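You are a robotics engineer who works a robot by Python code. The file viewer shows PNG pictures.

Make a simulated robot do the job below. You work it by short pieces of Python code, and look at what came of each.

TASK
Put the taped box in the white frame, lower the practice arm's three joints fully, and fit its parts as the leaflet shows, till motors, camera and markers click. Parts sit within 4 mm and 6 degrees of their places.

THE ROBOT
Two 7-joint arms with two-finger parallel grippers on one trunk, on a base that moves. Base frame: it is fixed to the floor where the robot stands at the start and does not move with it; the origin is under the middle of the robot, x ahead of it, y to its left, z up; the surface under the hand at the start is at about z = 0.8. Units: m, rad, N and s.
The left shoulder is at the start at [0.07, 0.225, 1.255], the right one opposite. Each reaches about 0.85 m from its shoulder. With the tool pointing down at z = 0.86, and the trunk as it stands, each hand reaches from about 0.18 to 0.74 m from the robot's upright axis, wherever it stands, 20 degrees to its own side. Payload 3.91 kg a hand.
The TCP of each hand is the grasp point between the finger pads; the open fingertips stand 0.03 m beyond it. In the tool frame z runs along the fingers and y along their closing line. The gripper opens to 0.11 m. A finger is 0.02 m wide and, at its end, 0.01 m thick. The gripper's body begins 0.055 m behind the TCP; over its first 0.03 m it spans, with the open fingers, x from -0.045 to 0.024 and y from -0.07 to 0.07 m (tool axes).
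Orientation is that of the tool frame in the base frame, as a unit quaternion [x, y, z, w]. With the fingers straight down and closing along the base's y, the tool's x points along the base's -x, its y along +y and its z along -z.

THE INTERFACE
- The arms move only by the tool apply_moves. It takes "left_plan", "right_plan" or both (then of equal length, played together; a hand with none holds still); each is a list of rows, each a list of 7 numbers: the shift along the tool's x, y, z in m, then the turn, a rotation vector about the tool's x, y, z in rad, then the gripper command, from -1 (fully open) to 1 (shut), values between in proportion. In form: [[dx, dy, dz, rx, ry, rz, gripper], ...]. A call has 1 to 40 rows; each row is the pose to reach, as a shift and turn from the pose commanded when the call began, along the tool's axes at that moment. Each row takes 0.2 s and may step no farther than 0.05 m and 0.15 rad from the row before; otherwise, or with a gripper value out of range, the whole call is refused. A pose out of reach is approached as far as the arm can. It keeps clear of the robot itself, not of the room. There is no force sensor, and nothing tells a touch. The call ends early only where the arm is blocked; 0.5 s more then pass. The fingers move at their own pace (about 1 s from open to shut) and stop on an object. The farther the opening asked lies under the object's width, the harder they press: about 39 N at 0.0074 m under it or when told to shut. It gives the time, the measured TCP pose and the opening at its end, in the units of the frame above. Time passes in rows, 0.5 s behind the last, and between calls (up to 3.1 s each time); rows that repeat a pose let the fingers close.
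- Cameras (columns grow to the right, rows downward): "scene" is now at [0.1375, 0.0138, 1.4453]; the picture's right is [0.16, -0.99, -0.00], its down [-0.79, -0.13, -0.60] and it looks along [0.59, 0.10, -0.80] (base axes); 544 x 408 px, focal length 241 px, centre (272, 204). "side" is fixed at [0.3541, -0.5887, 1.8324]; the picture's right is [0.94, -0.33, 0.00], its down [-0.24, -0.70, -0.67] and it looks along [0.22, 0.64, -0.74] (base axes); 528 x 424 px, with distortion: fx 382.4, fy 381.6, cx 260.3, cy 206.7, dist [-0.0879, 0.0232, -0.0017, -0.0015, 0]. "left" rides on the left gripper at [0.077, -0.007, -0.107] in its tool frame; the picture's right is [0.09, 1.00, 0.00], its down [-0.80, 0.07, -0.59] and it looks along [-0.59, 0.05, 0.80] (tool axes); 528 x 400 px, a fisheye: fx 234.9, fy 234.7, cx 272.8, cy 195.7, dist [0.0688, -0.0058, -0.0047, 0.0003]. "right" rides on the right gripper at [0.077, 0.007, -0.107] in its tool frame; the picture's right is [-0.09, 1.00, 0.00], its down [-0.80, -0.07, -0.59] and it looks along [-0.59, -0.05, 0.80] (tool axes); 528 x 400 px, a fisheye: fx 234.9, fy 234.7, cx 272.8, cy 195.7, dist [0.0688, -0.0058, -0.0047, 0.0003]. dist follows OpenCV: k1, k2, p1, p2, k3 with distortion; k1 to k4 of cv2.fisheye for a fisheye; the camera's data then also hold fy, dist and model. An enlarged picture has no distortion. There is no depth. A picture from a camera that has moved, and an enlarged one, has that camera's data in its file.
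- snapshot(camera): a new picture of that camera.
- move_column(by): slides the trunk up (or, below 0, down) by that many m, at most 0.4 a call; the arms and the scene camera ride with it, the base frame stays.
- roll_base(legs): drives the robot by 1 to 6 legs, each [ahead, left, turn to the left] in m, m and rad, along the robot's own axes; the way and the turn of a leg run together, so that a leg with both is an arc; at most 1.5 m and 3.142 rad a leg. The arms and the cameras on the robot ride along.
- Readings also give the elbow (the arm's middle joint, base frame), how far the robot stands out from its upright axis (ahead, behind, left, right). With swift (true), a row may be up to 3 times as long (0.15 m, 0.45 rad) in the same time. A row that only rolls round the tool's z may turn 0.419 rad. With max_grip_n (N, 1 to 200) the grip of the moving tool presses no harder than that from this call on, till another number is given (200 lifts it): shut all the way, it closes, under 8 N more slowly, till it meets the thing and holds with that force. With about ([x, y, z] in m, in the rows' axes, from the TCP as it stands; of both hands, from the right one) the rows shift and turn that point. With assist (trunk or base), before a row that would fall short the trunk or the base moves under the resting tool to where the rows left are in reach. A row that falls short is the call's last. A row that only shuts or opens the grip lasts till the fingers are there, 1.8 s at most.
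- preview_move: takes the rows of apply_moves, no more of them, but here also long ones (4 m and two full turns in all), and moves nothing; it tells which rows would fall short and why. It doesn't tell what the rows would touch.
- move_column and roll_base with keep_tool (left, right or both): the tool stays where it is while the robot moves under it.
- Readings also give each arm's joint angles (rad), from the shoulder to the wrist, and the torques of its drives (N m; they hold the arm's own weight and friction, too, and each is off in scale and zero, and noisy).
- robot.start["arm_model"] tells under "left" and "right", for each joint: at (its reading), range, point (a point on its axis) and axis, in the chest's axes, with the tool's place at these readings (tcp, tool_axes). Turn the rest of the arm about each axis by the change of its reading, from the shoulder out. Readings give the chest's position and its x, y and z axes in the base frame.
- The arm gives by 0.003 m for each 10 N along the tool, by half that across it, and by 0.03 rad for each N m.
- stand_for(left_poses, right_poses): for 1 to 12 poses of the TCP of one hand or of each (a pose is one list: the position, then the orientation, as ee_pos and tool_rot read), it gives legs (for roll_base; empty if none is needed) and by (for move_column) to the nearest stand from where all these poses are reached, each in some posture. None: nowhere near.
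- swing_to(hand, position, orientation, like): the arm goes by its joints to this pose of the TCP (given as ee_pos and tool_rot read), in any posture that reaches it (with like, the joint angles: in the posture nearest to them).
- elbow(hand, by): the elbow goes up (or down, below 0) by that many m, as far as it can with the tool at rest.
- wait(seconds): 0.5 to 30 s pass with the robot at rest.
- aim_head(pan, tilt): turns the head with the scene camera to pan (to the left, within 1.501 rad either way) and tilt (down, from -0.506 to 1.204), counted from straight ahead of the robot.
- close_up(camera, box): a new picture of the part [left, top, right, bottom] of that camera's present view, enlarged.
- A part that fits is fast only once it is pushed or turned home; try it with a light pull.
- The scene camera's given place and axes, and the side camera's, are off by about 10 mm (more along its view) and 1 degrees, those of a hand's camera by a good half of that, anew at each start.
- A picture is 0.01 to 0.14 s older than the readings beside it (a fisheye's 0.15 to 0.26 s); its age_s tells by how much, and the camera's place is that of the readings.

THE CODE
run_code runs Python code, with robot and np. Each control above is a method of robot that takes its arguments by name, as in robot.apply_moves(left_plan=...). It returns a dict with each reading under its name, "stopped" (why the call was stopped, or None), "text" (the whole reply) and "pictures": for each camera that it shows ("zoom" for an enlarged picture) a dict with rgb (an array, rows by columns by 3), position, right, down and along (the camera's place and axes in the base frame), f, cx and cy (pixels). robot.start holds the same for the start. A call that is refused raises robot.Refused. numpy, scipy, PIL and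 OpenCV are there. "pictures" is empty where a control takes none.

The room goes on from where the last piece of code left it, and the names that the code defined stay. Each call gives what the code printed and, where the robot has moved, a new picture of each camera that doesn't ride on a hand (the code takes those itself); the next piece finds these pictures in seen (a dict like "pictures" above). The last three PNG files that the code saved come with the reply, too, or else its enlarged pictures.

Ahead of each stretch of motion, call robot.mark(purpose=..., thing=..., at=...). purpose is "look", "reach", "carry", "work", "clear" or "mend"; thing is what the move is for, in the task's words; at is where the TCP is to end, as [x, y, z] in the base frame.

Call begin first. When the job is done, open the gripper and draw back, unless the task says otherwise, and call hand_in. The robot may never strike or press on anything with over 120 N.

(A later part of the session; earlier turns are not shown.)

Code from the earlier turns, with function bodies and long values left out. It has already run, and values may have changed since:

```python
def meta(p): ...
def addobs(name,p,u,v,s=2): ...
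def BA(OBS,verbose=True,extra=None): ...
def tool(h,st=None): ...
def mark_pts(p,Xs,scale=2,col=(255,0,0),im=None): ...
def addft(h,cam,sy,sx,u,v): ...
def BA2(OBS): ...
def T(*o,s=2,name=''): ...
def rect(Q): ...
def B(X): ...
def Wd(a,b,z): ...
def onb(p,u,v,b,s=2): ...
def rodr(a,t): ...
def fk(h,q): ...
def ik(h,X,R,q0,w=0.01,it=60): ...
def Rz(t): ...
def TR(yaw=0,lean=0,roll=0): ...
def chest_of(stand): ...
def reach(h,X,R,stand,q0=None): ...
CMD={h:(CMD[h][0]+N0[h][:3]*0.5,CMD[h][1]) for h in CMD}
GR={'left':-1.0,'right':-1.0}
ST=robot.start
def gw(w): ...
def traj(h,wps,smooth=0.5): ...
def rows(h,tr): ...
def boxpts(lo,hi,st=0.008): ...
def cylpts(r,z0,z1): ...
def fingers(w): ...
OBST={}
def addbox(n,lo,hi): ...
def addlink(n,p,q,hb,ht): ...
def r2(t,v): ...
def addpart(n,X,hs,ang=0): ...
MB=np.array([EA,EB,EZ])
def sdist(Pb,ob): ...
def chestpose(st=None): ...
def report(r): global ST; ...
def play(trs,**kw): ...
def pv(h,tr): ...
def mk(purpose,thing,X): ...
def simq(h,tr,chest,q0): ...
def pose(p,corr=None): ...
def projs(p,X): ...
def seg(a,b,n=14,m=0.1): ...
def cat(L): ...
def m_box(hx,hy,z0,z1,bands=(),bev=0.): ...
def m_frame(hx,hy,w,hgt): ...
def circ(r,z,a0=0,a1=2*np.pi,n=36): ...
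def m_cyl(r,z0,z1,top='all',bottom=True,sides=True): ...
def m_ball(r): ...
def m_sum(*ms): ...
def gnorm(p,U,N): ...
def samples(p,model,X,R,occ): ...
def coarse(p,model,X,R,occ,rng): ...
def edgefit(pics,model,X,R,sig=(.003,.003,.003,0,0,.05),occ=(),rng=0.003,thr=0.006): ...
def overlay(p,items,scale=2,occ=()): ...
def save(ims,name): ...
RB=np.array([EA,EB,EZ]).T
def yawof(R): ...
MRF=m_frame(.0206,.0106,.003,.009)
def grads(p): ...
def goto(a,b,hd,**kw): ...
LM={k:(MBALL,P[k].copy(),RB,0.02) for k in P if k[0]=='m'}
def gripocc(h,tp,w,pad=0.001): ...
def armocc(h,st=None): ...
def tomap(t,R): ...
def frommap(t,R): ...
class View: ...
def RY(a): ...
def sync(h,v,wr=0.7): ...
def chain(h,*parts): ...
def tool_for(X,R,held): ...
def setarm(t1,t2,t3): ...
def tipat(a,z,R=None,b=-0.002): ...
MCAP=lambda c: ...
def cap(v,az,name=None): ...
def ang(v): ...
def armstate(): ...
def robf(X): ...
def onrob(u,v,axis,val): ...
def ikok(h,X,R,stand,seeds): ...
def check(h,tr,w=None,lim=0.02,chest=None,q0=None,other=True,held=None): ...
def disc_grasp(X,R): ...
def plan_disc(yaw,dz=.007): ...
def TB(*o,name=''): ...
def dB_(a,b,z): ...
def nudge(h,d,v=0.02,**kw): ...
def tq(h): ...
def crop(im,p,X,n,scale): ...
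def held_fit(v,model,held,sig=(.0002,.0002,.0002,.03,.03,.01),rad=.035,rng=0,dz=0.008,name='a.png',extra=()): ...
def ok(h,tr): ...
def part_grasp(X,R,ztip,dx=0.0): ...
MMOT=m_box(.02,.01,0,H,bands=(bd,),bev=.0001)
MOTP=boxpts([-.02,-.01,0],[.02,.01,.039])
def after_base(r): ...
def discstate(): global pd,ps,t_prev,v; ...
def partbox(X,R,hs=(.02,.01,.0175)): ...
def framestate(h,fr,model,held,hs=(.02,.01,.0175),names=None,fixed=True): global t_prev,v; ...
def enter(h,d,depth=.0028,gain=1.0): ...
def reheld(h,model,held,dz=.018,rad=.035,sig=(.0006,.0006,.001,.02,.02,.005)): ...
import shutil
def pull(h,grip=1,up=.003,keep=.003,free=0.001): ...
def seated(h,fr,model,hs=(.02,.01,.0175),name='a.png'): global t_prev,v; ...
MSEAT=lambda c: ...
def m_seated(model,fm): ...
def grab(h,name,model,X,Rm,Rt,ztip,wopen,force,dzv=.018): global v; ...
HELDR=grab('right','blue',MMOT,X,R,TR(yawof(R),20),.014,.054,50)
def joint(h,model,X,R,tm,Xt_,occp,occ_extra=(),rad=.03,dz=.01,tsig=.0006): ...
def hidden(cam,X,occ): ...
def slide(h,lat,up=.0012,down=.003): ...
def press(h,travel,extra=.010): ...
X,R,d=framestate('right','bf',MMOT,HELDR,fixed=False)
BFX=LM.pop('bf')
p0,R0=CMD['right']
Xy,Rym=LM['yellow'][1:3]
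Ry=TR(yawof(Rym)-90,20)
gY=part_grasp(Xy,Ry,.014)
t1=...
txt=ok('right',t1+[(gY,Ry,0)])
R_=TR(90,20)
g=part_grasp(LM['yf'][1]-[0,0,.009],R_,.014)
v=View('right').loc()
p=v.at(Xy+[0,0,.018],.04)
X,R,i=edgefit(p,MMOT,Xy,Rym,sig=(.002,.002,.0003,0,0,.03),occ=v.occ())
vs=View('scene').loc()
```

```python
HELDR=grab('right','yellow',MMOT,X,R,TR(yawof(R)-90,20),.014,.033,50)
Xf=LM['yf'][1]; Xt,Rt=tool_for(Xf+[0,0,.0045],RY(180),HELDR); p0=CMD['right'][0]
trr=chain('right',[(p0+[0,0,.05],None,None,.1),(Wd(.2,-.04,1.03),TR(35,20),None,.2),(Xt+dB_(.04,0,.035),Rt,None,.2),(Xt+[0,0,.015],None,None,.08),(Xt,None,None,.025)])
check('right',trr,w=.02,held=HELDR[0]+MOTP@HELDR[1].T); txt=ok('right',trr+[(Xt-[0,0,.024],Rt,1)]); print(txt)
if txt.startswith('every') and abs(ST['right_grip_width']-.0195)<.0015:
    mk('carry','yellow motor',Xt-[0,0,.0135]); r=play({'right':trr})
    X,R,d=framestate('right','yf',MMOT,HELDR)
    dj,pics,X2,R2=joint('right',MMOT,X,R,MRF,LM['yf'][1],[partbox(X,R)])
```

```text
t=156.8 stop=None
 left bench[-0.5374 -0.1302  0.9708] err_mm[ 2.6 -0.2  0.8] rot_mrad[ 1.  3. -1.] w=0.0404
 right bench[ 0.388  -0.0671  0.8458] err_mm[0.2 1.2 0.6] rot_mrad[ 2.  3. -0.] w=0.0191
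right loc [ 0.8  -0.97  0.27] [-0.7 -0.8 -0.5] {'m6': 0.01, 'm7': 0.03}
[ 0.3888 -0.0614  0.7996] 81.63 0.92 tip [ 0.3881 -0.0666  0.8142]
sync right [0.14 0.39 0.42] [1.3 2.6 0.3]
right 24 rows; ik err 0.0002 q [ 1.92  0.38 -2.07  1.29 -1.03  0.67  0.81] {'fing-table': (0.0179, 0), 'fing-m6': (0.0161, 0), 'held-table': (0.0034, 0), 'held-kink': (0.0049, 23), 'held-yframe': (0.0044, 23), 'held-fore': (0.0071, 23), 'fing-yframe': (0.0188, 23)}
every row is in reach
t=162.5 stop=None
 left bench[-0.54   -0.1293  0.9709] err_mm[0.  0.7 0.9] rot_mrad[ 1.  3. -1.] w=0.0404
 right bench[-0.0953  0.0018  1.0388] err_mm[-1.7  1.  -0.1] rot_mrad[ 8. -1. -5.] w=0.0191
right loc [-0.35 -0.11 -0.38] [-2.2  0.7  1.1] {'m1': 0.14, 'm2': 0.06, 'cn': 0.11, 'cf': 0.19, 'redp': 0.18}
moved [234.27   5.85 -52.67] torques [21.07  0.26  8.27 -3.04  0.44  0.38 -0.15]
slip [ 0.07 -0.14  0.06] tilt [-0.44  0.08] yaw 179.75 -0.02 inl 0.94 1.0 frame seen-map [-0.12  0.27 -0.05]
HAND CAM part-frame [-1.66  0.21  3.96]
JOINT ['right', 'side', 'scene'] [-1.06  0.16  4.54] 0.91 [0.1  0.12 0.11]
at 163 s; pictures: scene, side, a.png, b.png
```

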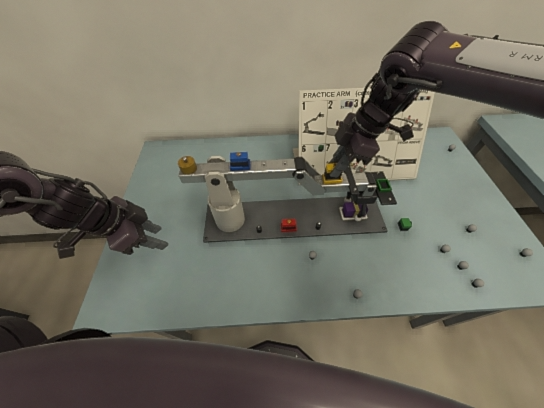

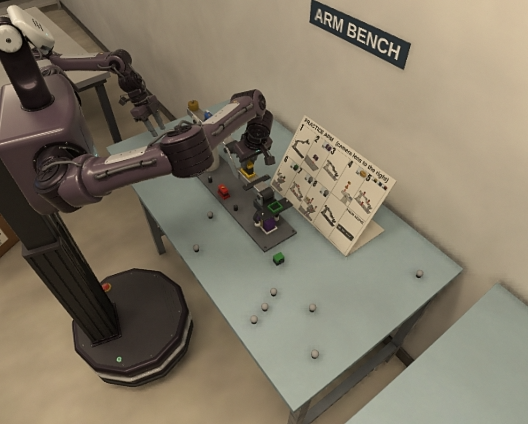

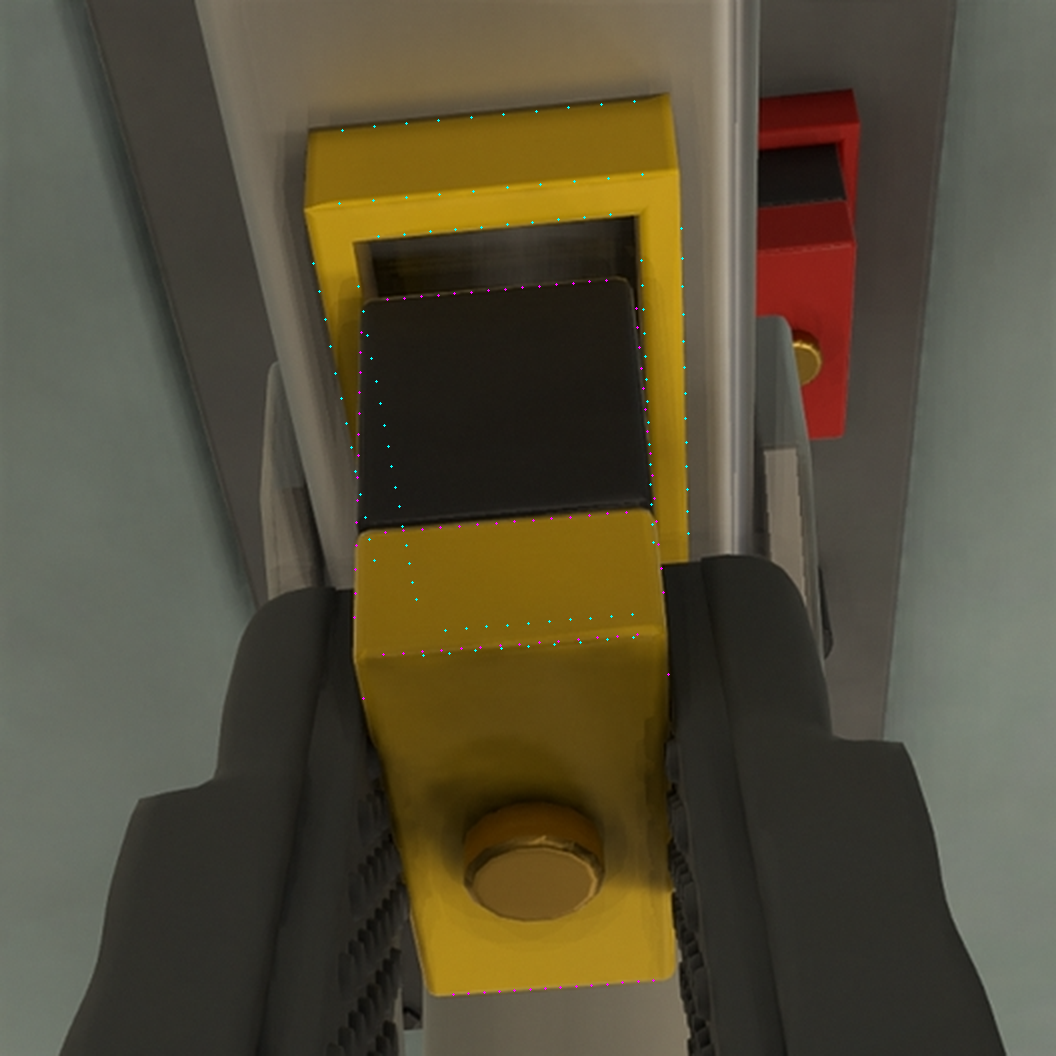

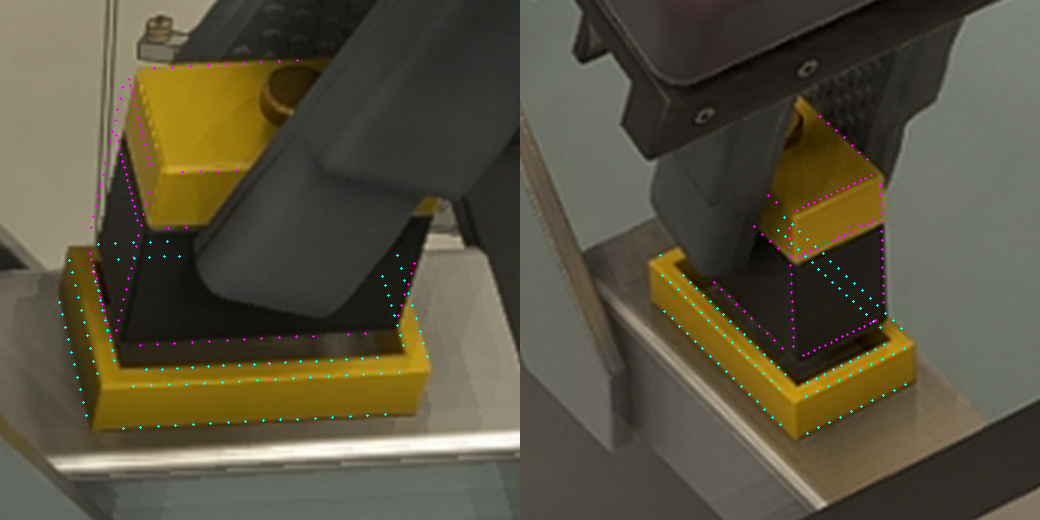

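```python
sync('right',v,.2); r=enter('right',dB_(-.0009,.0002,.0043),depth=.0022); X,R,d=framestate('right','yf',MMOT,HELDR,fixed=False); print('deflection',MB@(v.tool()[0]-CMD['right'][0])*1000)
dj,pics,X2,R2=joint('right',MMOT,X,R,MRF,LM['yf'][1],[partbox(X,R)])
```

```text
sync right [-1.91  0.44 -0.63] [ 3.3 -1.5 -3.5]
t=163.9 stop=None
 left bench[-0.54   -0.1293  0.9709] err_mm[0.  0.7 0.9] rot_mrad[ 1.  3. -1.] w=0.0404
 right bench[-0.0941  0.0004  1.0314] err_mm[ 0.6 -0.6 -0.4] rot_mrad[ 7. -0. -4.] w=0.0191
right loc [0.99 1.92 1.16] [-2.  -0.5  0.5] {'m1': 0.07, 'm2': 0.12, 'cn': 0.12, 'cf': 0.23, 'redp': 0.09}
moved [ 2.14 -0.23 -6.  ] torques [20.83  0.22  9.02 -2.53  0.5   0.27 -0.09]
slip [ 0.14 -0.1   0.04] tilt [-0.5  -0.04] yaw 179.76 0.0 inl 0.92 0.98 frame seen-map [-0.12  0.21 -0.04]
HAND CAM part-frame [ 0.56  0.11 -2.07]
deflection [ 1.2443 -0.0283  0.5027]
JOINT ['right', 'side', 'scene'] [ 0.16  0.13 -2.25] 0.73 [0.1  0.11 0.09]
at 164 s; pictures: scene, side, a.png
```

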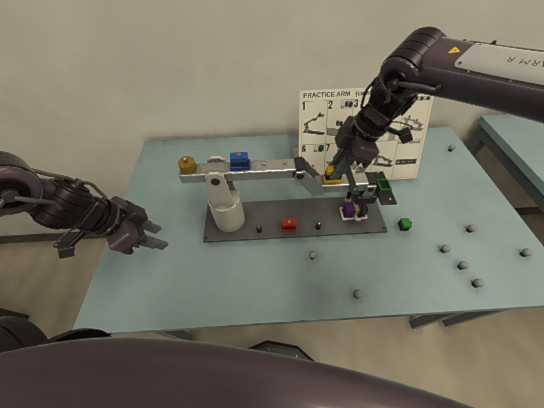

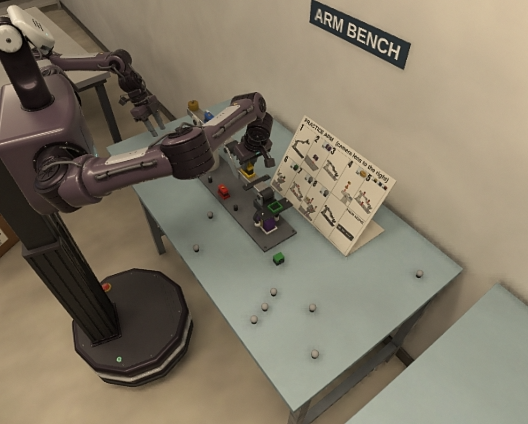

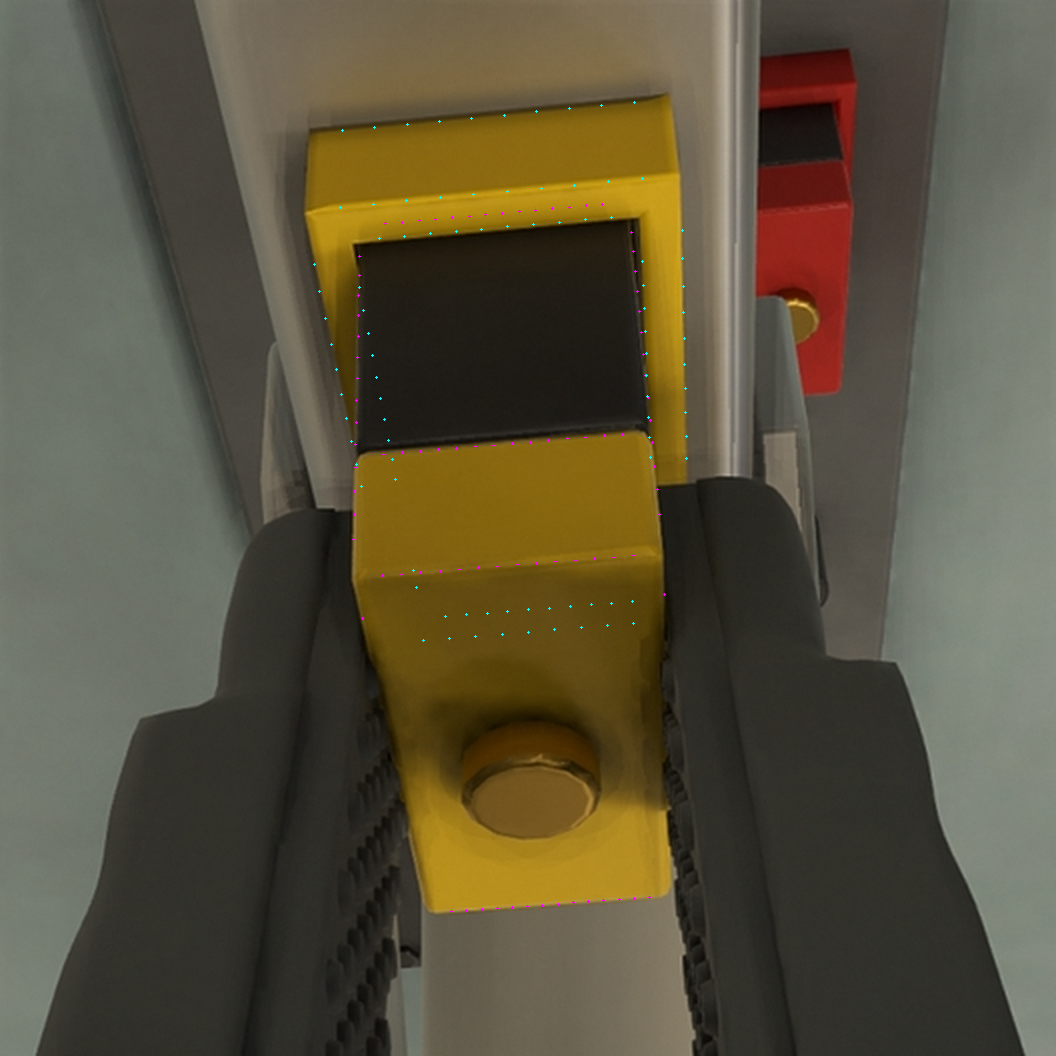

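```python
sync('right',v,.2); mk('work','yellow motor',CMD['right'][0]-[0,0,.007]); r=press('right',.009+d[2])
X,R,d=framestate('right','yf',MMOT,HELDR,fixed=False); print('deflection',MB@(v.tool()[0]-CMD['right'][0])*1000); shutil.copy('a.png','b.png')
if d[2]<-.0085:
    r=pull('right',free=0.0005,up=.0035); X,R=seated('right','yf',MMOT)
```

```text
sync right [ 1.24 -0.03  0.5 ] [ 3.4 -1.1 -3. ]
t=165.8 stop=None
 left bench[-0.5388 -0.1311  0.9715] err_mm[ 1.2 -1.1  1.5] rot_mrad[ 3.  4. -3.] w=0.0404
 right bench[-0.0941  0.0001  1.0254] err_mm[-0.1 -0.9 10. ] rot_mrad[ 3.  5. -3.] w=0.0191
right loc [1.22 1.2  0.49] [-0.3 -0.8  1.1] {'m1': 0.07, 'm2': 0.13, 'cn': 0.11, 'cf': 0.15, 'redp': 0.04}
moved [-0.14 -0.16 -6.79] torques [11.08 -2.28  2.14 -1.97  0.16 -1.06 -0.22]
slip [ 0.11 -0.08  0.08] tilt [-0.23  0.03] yaw 179.8 -0.01 inl 0.94 1.0 frame seen-map [-0.08  0.25 -0.03]
HAND CAM part-frame [ 0.18 -0.16 -8.8 ]
deflection [ 0.4311 -0.1601 10.1434]
t=166.7 stop=None
 left bench[-0.5399 -0.131   0.9714] err_mm[ 0.1 -1.   1.4] rot_mrad[-1.  4. -1.] w=0.0404
 right bench[-0.0941  0.0001  1.0254] err_mm[-0.4 -0.8  3.4] rot_mrad[ 0.  5. -2.] w=0.0191
t=169.2 stop=None
 left bench[-0.5395 -0.1309  0.9716] err_mm[ 0.5 -0.9  1.6] rot_mrad[ 1.  3. -1.] w=0.0404
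 right bench[-0.0952  0.001   1.0291] err_mm[-1.5  0.2  0.6] rot_mrad[-1.  1.  1.] w=0.0203
hand moved [0.17 0.63 3.79] [20.5  -0.16  8.98 -2.18  0.61  0.36 -0.11]
part-frame [-0.07  0.26 -6.38] 0.92 1.0
at 169 s; pictures: scene, side, b.png, a.png
```

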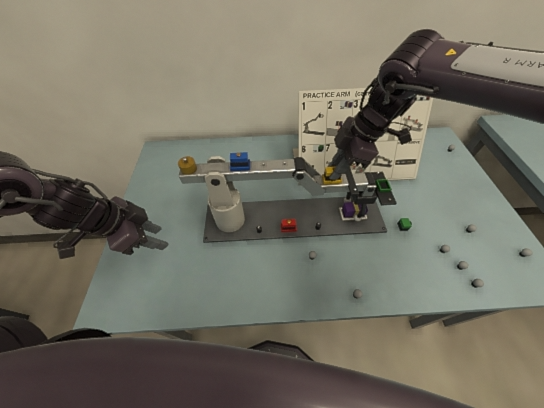

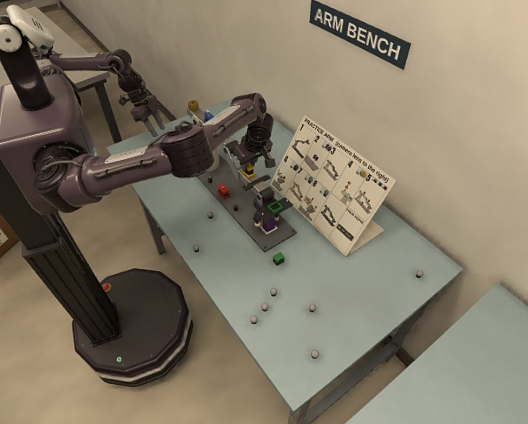

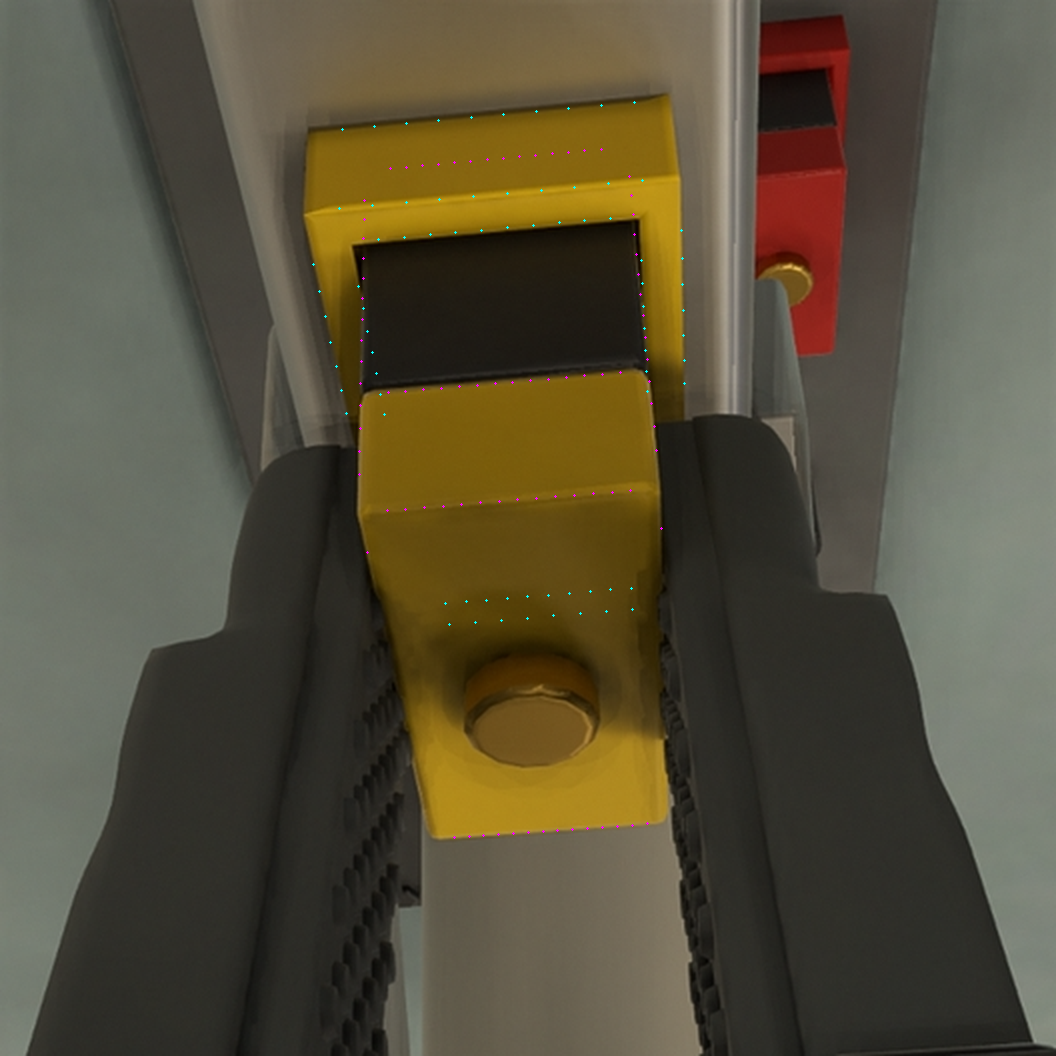

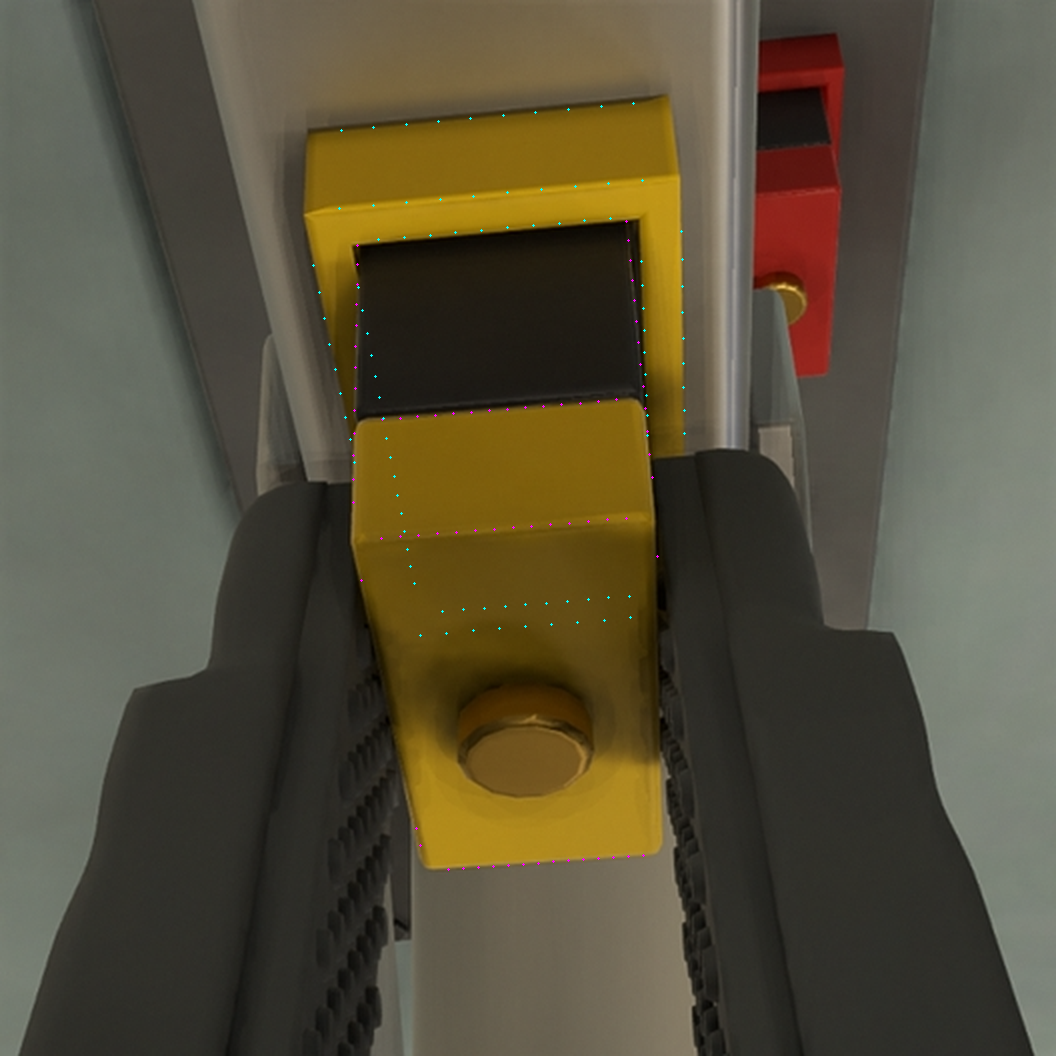

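```python
import inspect
print(list(LM), list(OBST))
print(CMD['right'][0], B(CMD['right'][0]), GR)
X,R=seated('right','yf',MMOT)
print(tq('right'))
```

```text
['m1', 'm2', 'm3', 'm4', 'm5', 'm6', 'm7', 'm8', 'green', 'yf', 'gf', 'p1', 'p2', 'D1p', 'ua', 'ub', 'cn', 'cf', 'hn', 'hf', 'redp', 'bluep'] ['upper', 'kink', 'fore', 'bar', 'hand', 'camplate', 'table', 'plate', 'pedestal', 'cheeks', 'leaflet', 'leafoot', 'wall', 'm1', 'm2', 'm3', 'm4', 'm5', 'm6', 'm7', 'm8', 'green', 'box', 'discs', 'bframe', 'yframe', 'post-0.3', 'post-0.12', 'pin-0.275', 'pin-0.225', 'redp', 'bluep']
[0.6134 0.2902 1.0285] [-0.0937  0.0009  1.0285] {'left': 0.2727272727272727, 'right': 1.0}
hand moved [-0. -0. -0.] [20.5  -0.16  8.98 -2.18  0.61  0.36 -0.11]
part-frame [ 0.03  0.26 -6.27] 0.92 0.98
[20.5  -0.16  8.98 -2.18  0.61  0.36 -0.11]
at 169 s; pictures: a.png
```

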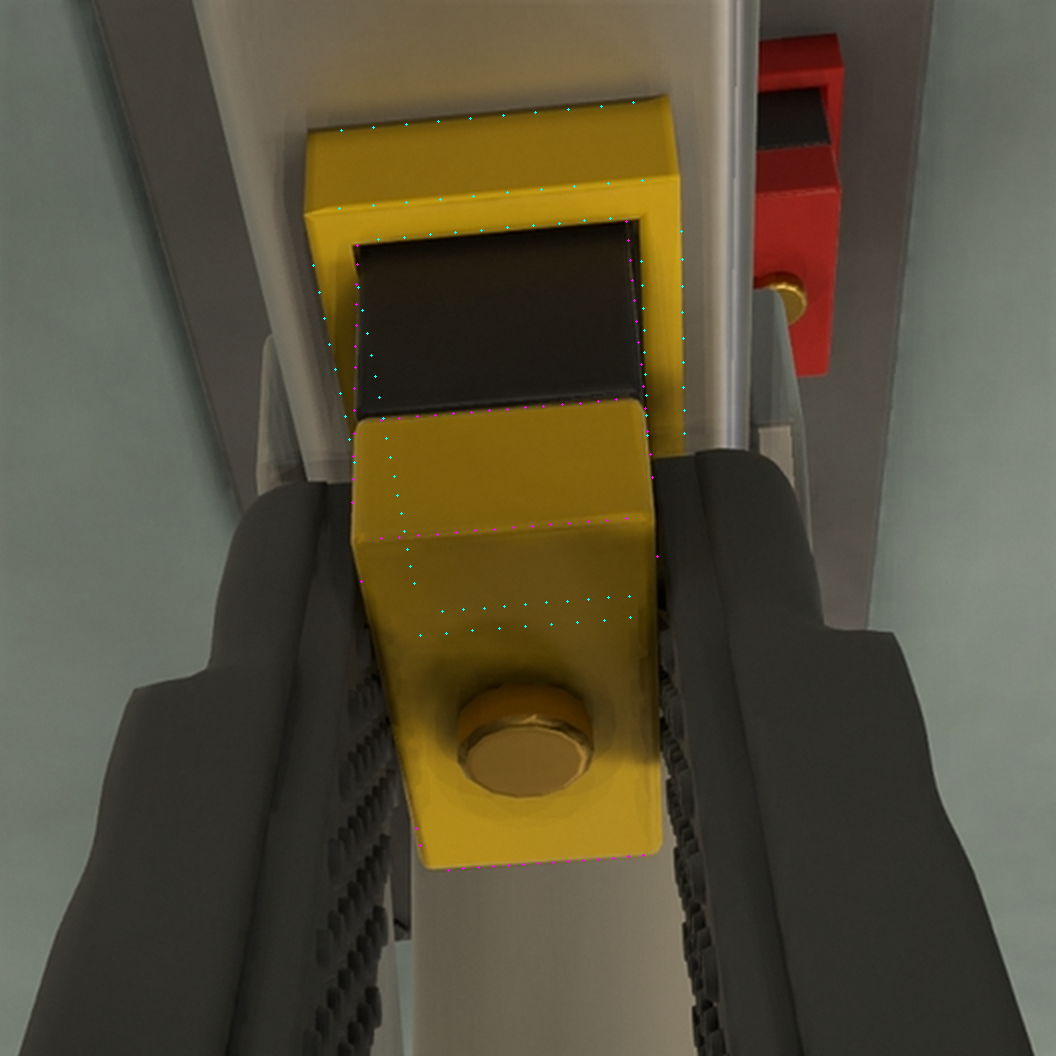

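```python
h='right'; p0=CMD[h][0]
mk('mend','yellow motor',p0+[0,0,.0085])
r=play({h:[(p0,CMD[h][1],1.0)]*3+chain(h,[(p0+[0,0,.0085],None,None,.015)])},max_grip_n=60)
v=View(h).loc(names=[n for n in LM if n!='yf'])
HELDR=reheld('right',MMOT,HELDR,sig=(.0003,.0003,.001,.02,.02,.005))
X,R,d=framestate(h,'yf',MMOT,HELDR)
dj,pics,X2,R2=joint(h,MMOT,X,R,LM['yf'][0],LM['yf'][1],[partbox(X,R,(.02,.01,.0175))])
```

```text
t=171.1 stop=None
 left bench[-0.5397 -0.1306  0.9713] err_mm[ 0.3 -0.6  1.3] rot_mrad[-1.  4. -1.] w=0.0404
 right bench[-0.0938  0.0014  1.0353] err_mm[-0.   0.6 -1.7] rot_mrad[-3. -0.  1.] w=0.0195
right loc [ 1.13  0.15 -1.22] [0.8 1.1 0.8] {'m1': 0.15, 'm2': 0.15, 'cn': 0.04, 'cf': 0.12, 'redp': 0.03}
in grip moved [-0.14 -0.22 -1.19] tilt [-0.8   0.53] 0.97
right loc [ 1.12  0.16 -1.25] [0.8 1.1 0.9] {'m1': 0.15, 'm2': 0.14, 'cn': 0.04, 'cf': 0.12, 'redp': 0.04}
moved [ 0.86 -0.42  4.88] torques [20.43 -0.44  8.44 -3.07  0.33  0.28 -0.15]
slip [ 0.06 -0.07  0.01] tilt [-0.83  0.66] yaw 179.95 -0.01 inl 0.97 1.0 frame seen-map [-0.03  0.26 -0.06]
HAND CAM part-frame [ 1.03 -0.36 -1.37]
JOINT ['right', 'side', 'scene'] [ 0.46 -0.22 -1.55] 0.92 [0.1  0.11 0.1 ]
at 171 s; pictures: scene, side, a.png, b.png
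```

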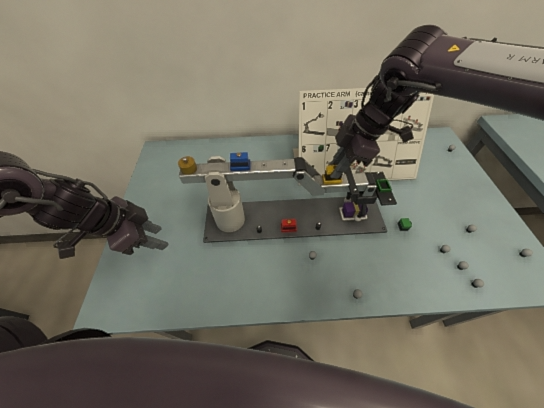

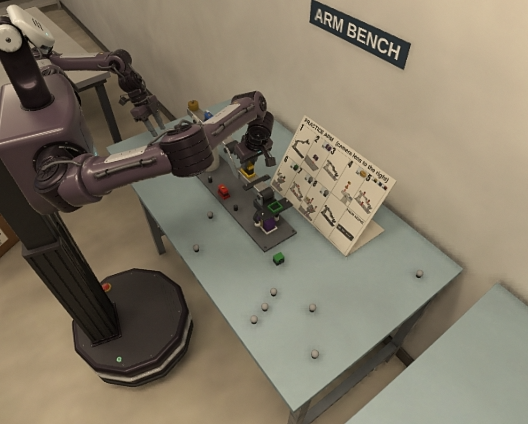

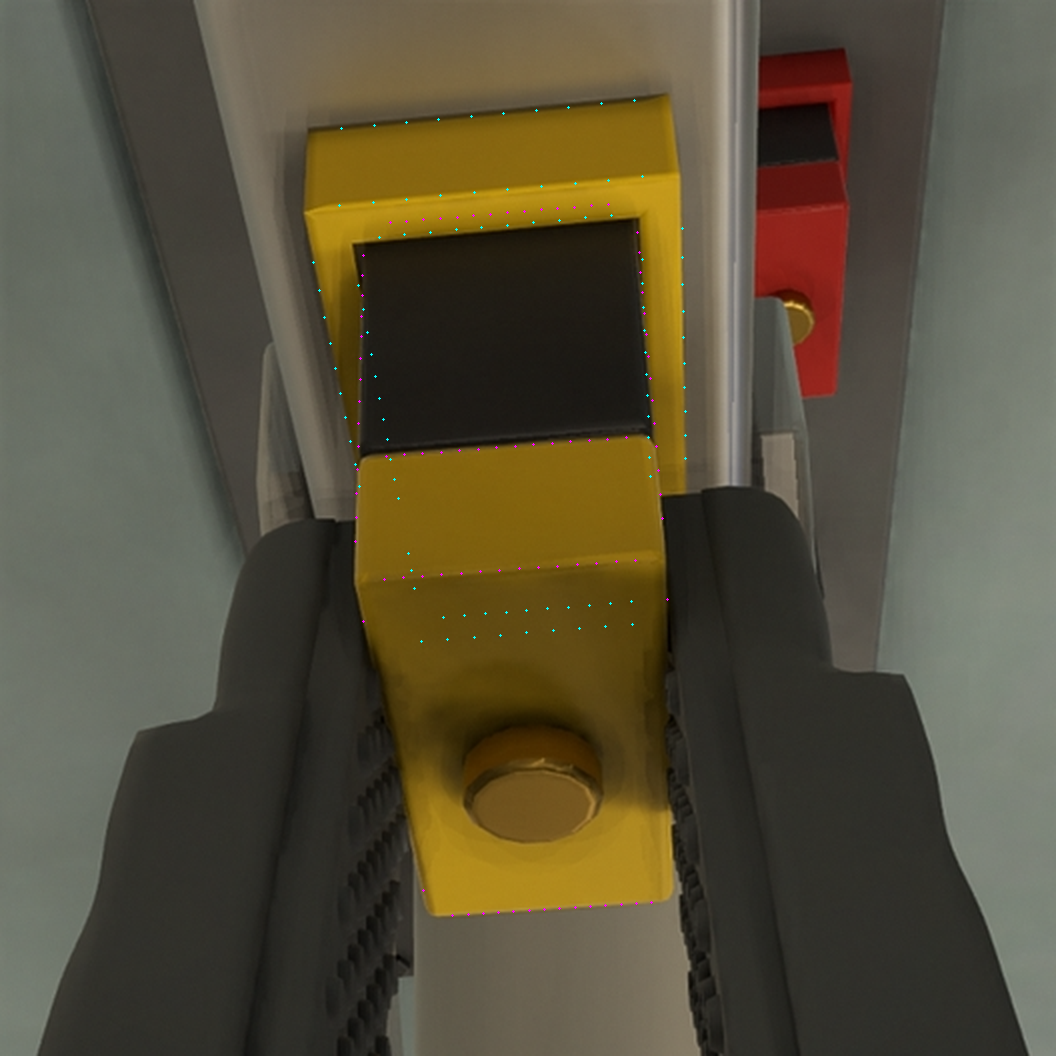

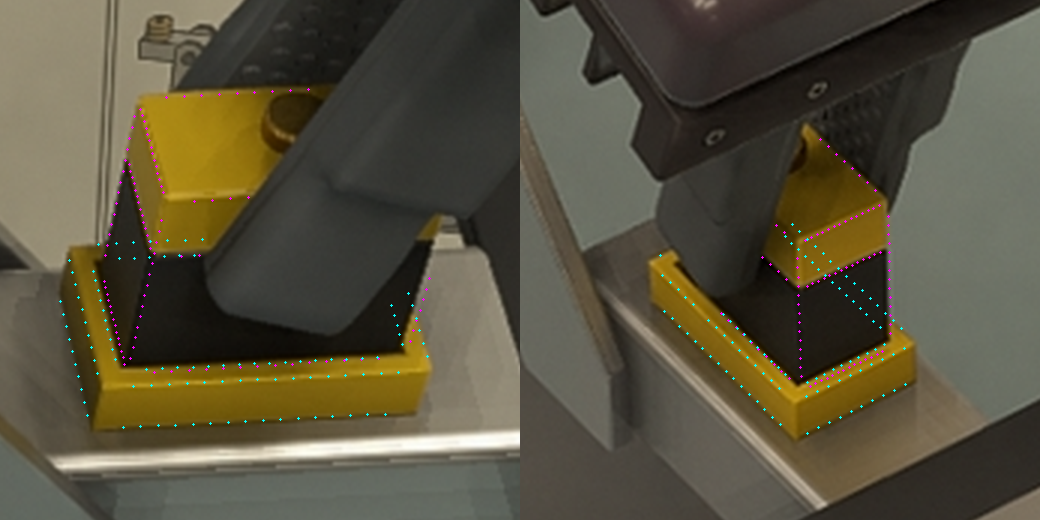

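```python
nudge(h,(-.0005,0.0002,.0032),.012)
X,R,d=framestate(h,'yf',MMOT,HELDR)
dj,pics,X2,R2=joint(h,MMOT,X,R,LM['yf'][0],LM['yf'][1],[partbox(X,R,(.02,.01,.0175))])
```

```text
t=172.1 stop=None
 left bench[-0.5396 -0.1305  0.9713] err_mm[ 0.4 -0.5  1.3] rot_mrad[-1.  4. -1.] w=0.0404
 right bench[-0.0948  0.0015  1.0389] err_mm[-0.6  0.5 -1.3] rot_mrad[-1.  1.  1.] w=0.0195
right loc [ 1.99  0.74 -0.68] [-1.4 -0.9 -0.2] {'m1': 0.1, 'm2': 0.13, 'cn': 0.07, 'cf': 0.17, 'redp': 0.06}
moved [-0.25  0.22  4.1 ] torques [21.18 -0.56  8.07 -3.59  0.43  0.38 -0.1 ]
slip [ 0.14 -0.09  0.03] tilt [-0.99  0.68] yaw 179.89 -0.02 inl 1.0 1.0 frame seen-map [-0.19  0.26 -0.03]
HAND CAM part-frame [ 1.11 -0.17  2.72]
JOINT ['right', 'side', 'scene'] [ 0.58 -0.11  2.06] 0.63 [0.1  0.12 0.12]
at 172 s; pictures: scene, side, a.png, b.png
```

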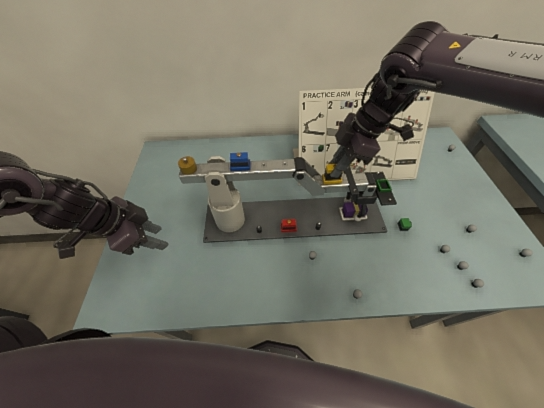

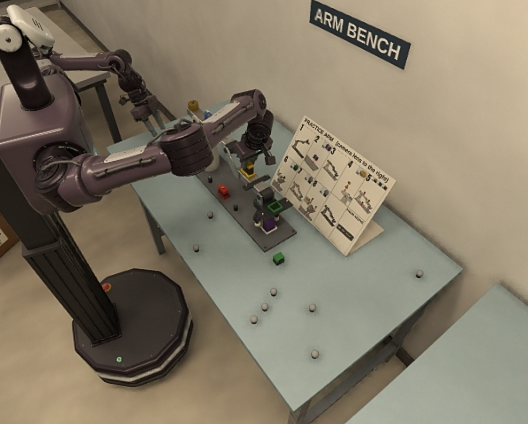

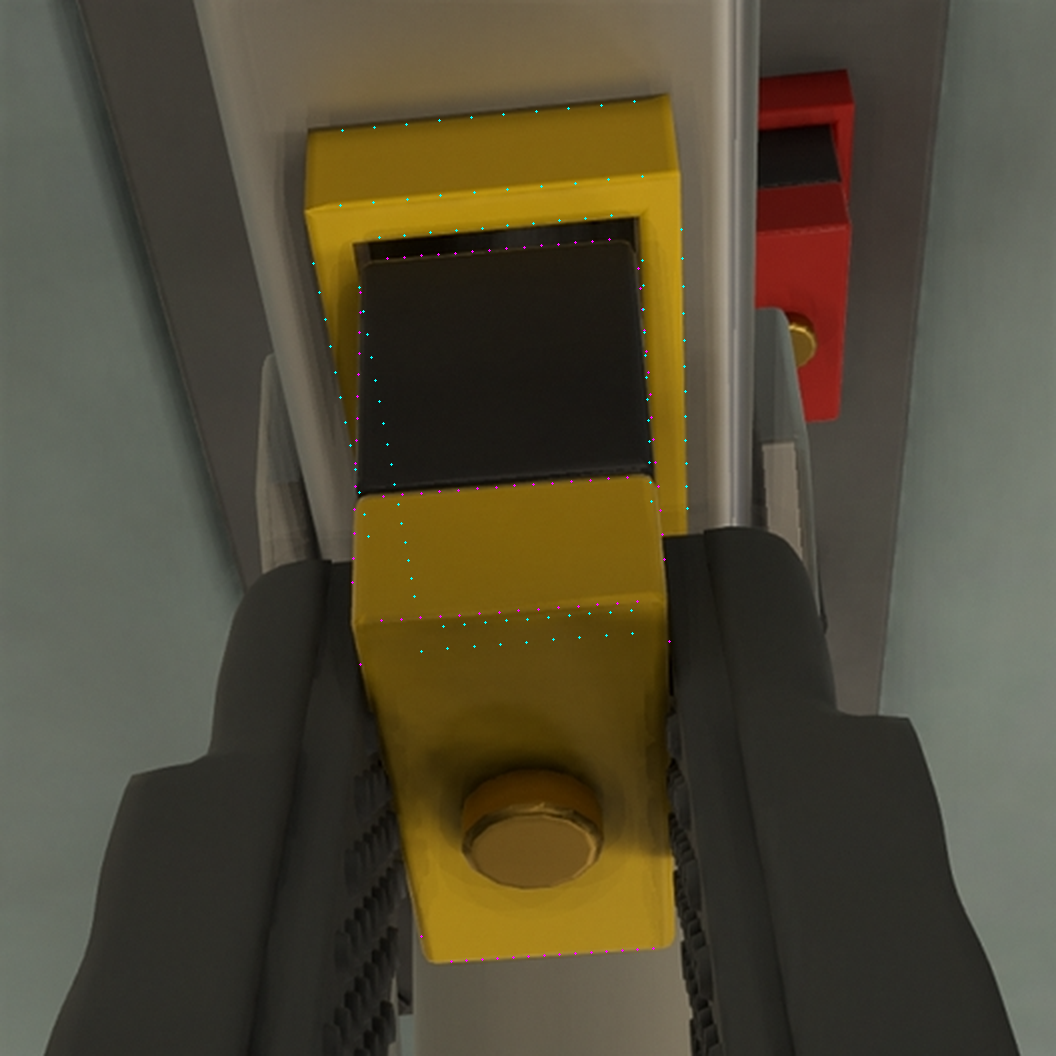

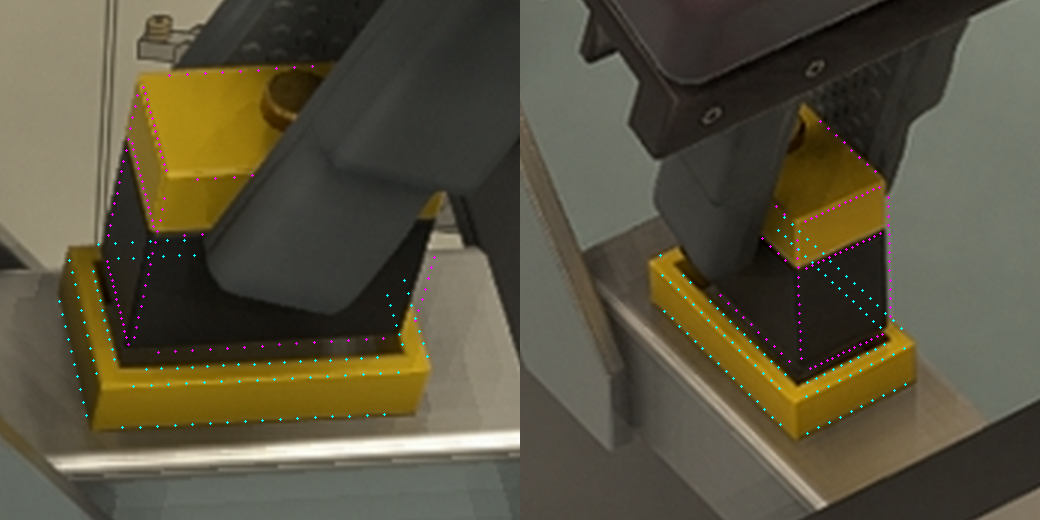

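```python
mk('work','yellow motor',CMD[h][0]-[0,0,.011])
enter(h,dB_(.0004,-.0001,.0022),depth=.003)
X,R,d=framestate(h,'yf',MMOT,HELDR)
```

```text
t=173.4 stop=None
 left bench[-0.5393 -0.1306  0.9714] err_mm[ 0.7 -0.6  1.4] rot_mrad[-1.  4. -1.] w=0.0404
 right bench[-0.0942  0.0004  1.0363] err_mm[ 0.4 -0.8  1.3] rot_mrad[-3. -0.  1.] w=0.0195
right loc [ 1.3   0.63 -0.15] [0.5 0.7 0.4] {'m1': 0.12, 'm2': 0.11, 'cn': 0.07, 'cf': 0.17, 'redp': 0.05}
moved [-0.82 -0.31 -2.78] torques [20.9  -1.56  8.94 -2.75  0.63  0.53 -0.1 ]
slip [ 0.14 -0.03  0.03] tilt [-0.96  0.64] yaw 179.91 -0.01 inl 0.8 1.0 frame seen-map [-0.13  0.24 -0.04]
HAND CAM part-frame [ 0.19 -0.42 -0.05]
at 173 s; pictures: scene, side, a.png, b.png
```

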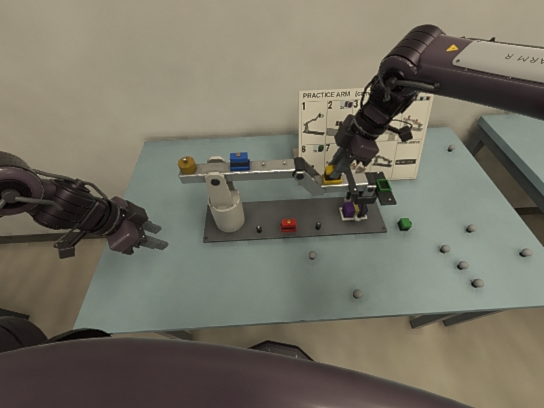

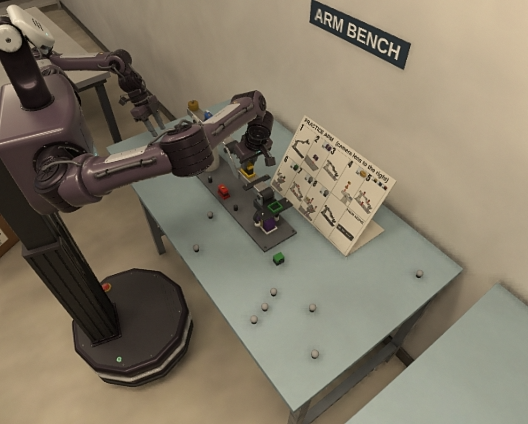

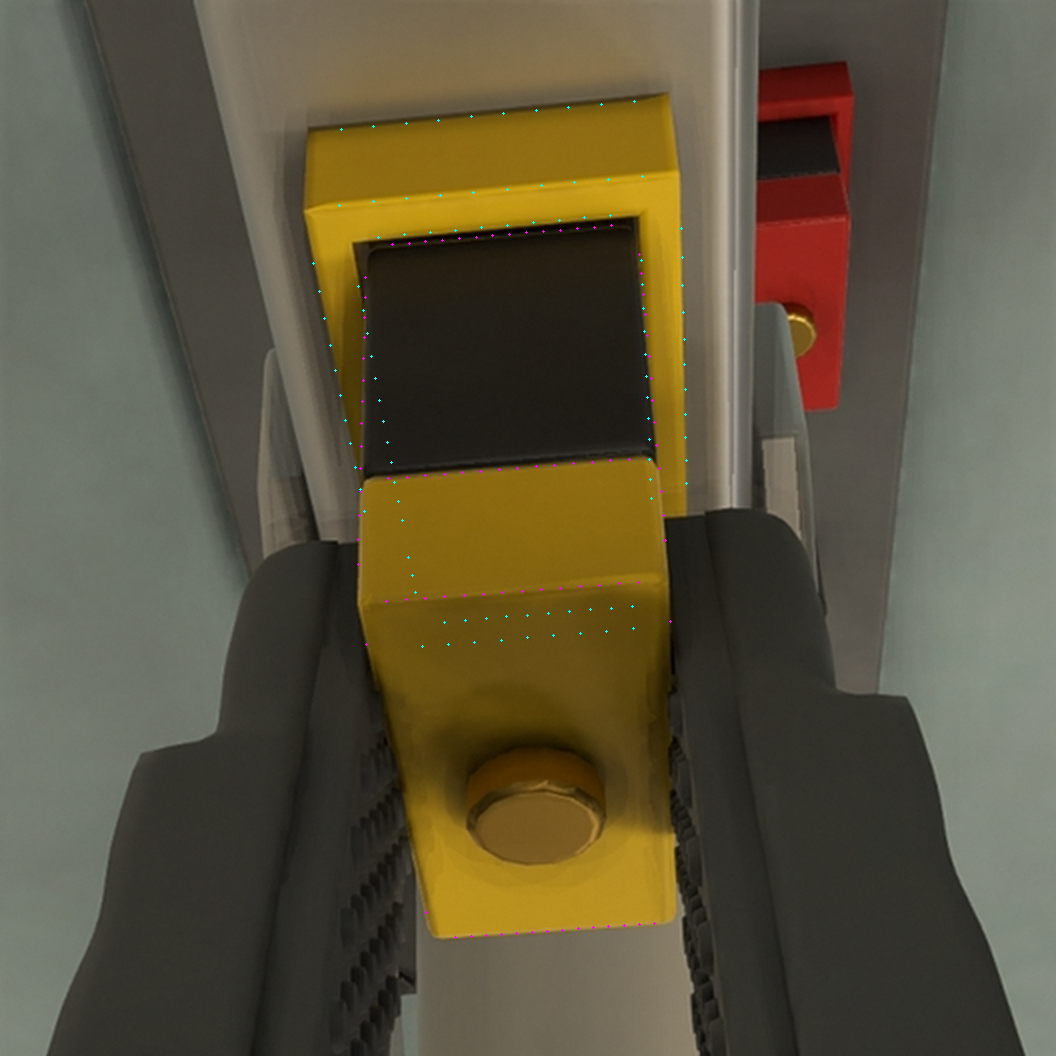

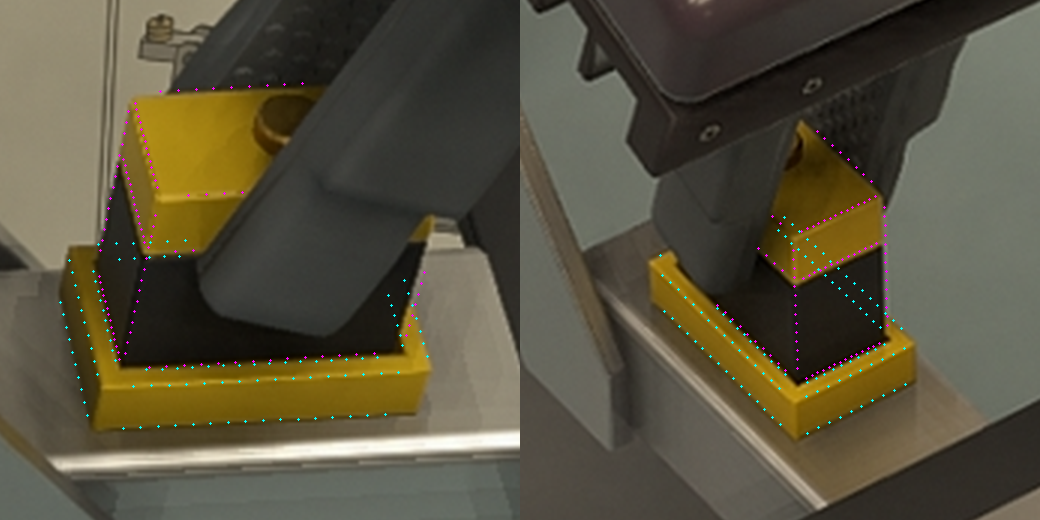

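```python
nudge(h,(.0003,0.0004,-.003),.012)
X,R,d=framestate(h,'yf',MMOT,HELDR,fixed=False)
```

```text
t=174.5 stop=None
 left bench[-0.5396 -0.1309  0.9714] err_mm[ 0.4 -0.9  1.4] rot_mrad[-1.  4. -1.] w=0.0404
 right bench[-0.0945  0.0003  1.0329] err_mm[-0.2 -1.3  0.9] rot_mrad[-2.  2.  4.] w=0.0195
right loc [1.15 0.74 0.54] [-0.5 -0.6 -0.1] {'m1': 0.08, 'm2': 0.14, 'cn': 0.09, 'cf': 0.15, 'redp': 0.01}
moved [ 0.1   0.64 -2.61] torques [20.22 -0.58  8.4  -3.27  0.61  0.25 -0.17]
slip [ 0.06 -0.12  0.07] tilt [-0.87  0.73] yaw 179.98 -0.01 inl 0.89 1.0 frame seen-map [-0.12  0.22 -0.03]
HAND CAM part-frame [ 0.19  0.12 -2.62]
at 174 s; pictures: scene, side, a.png
```

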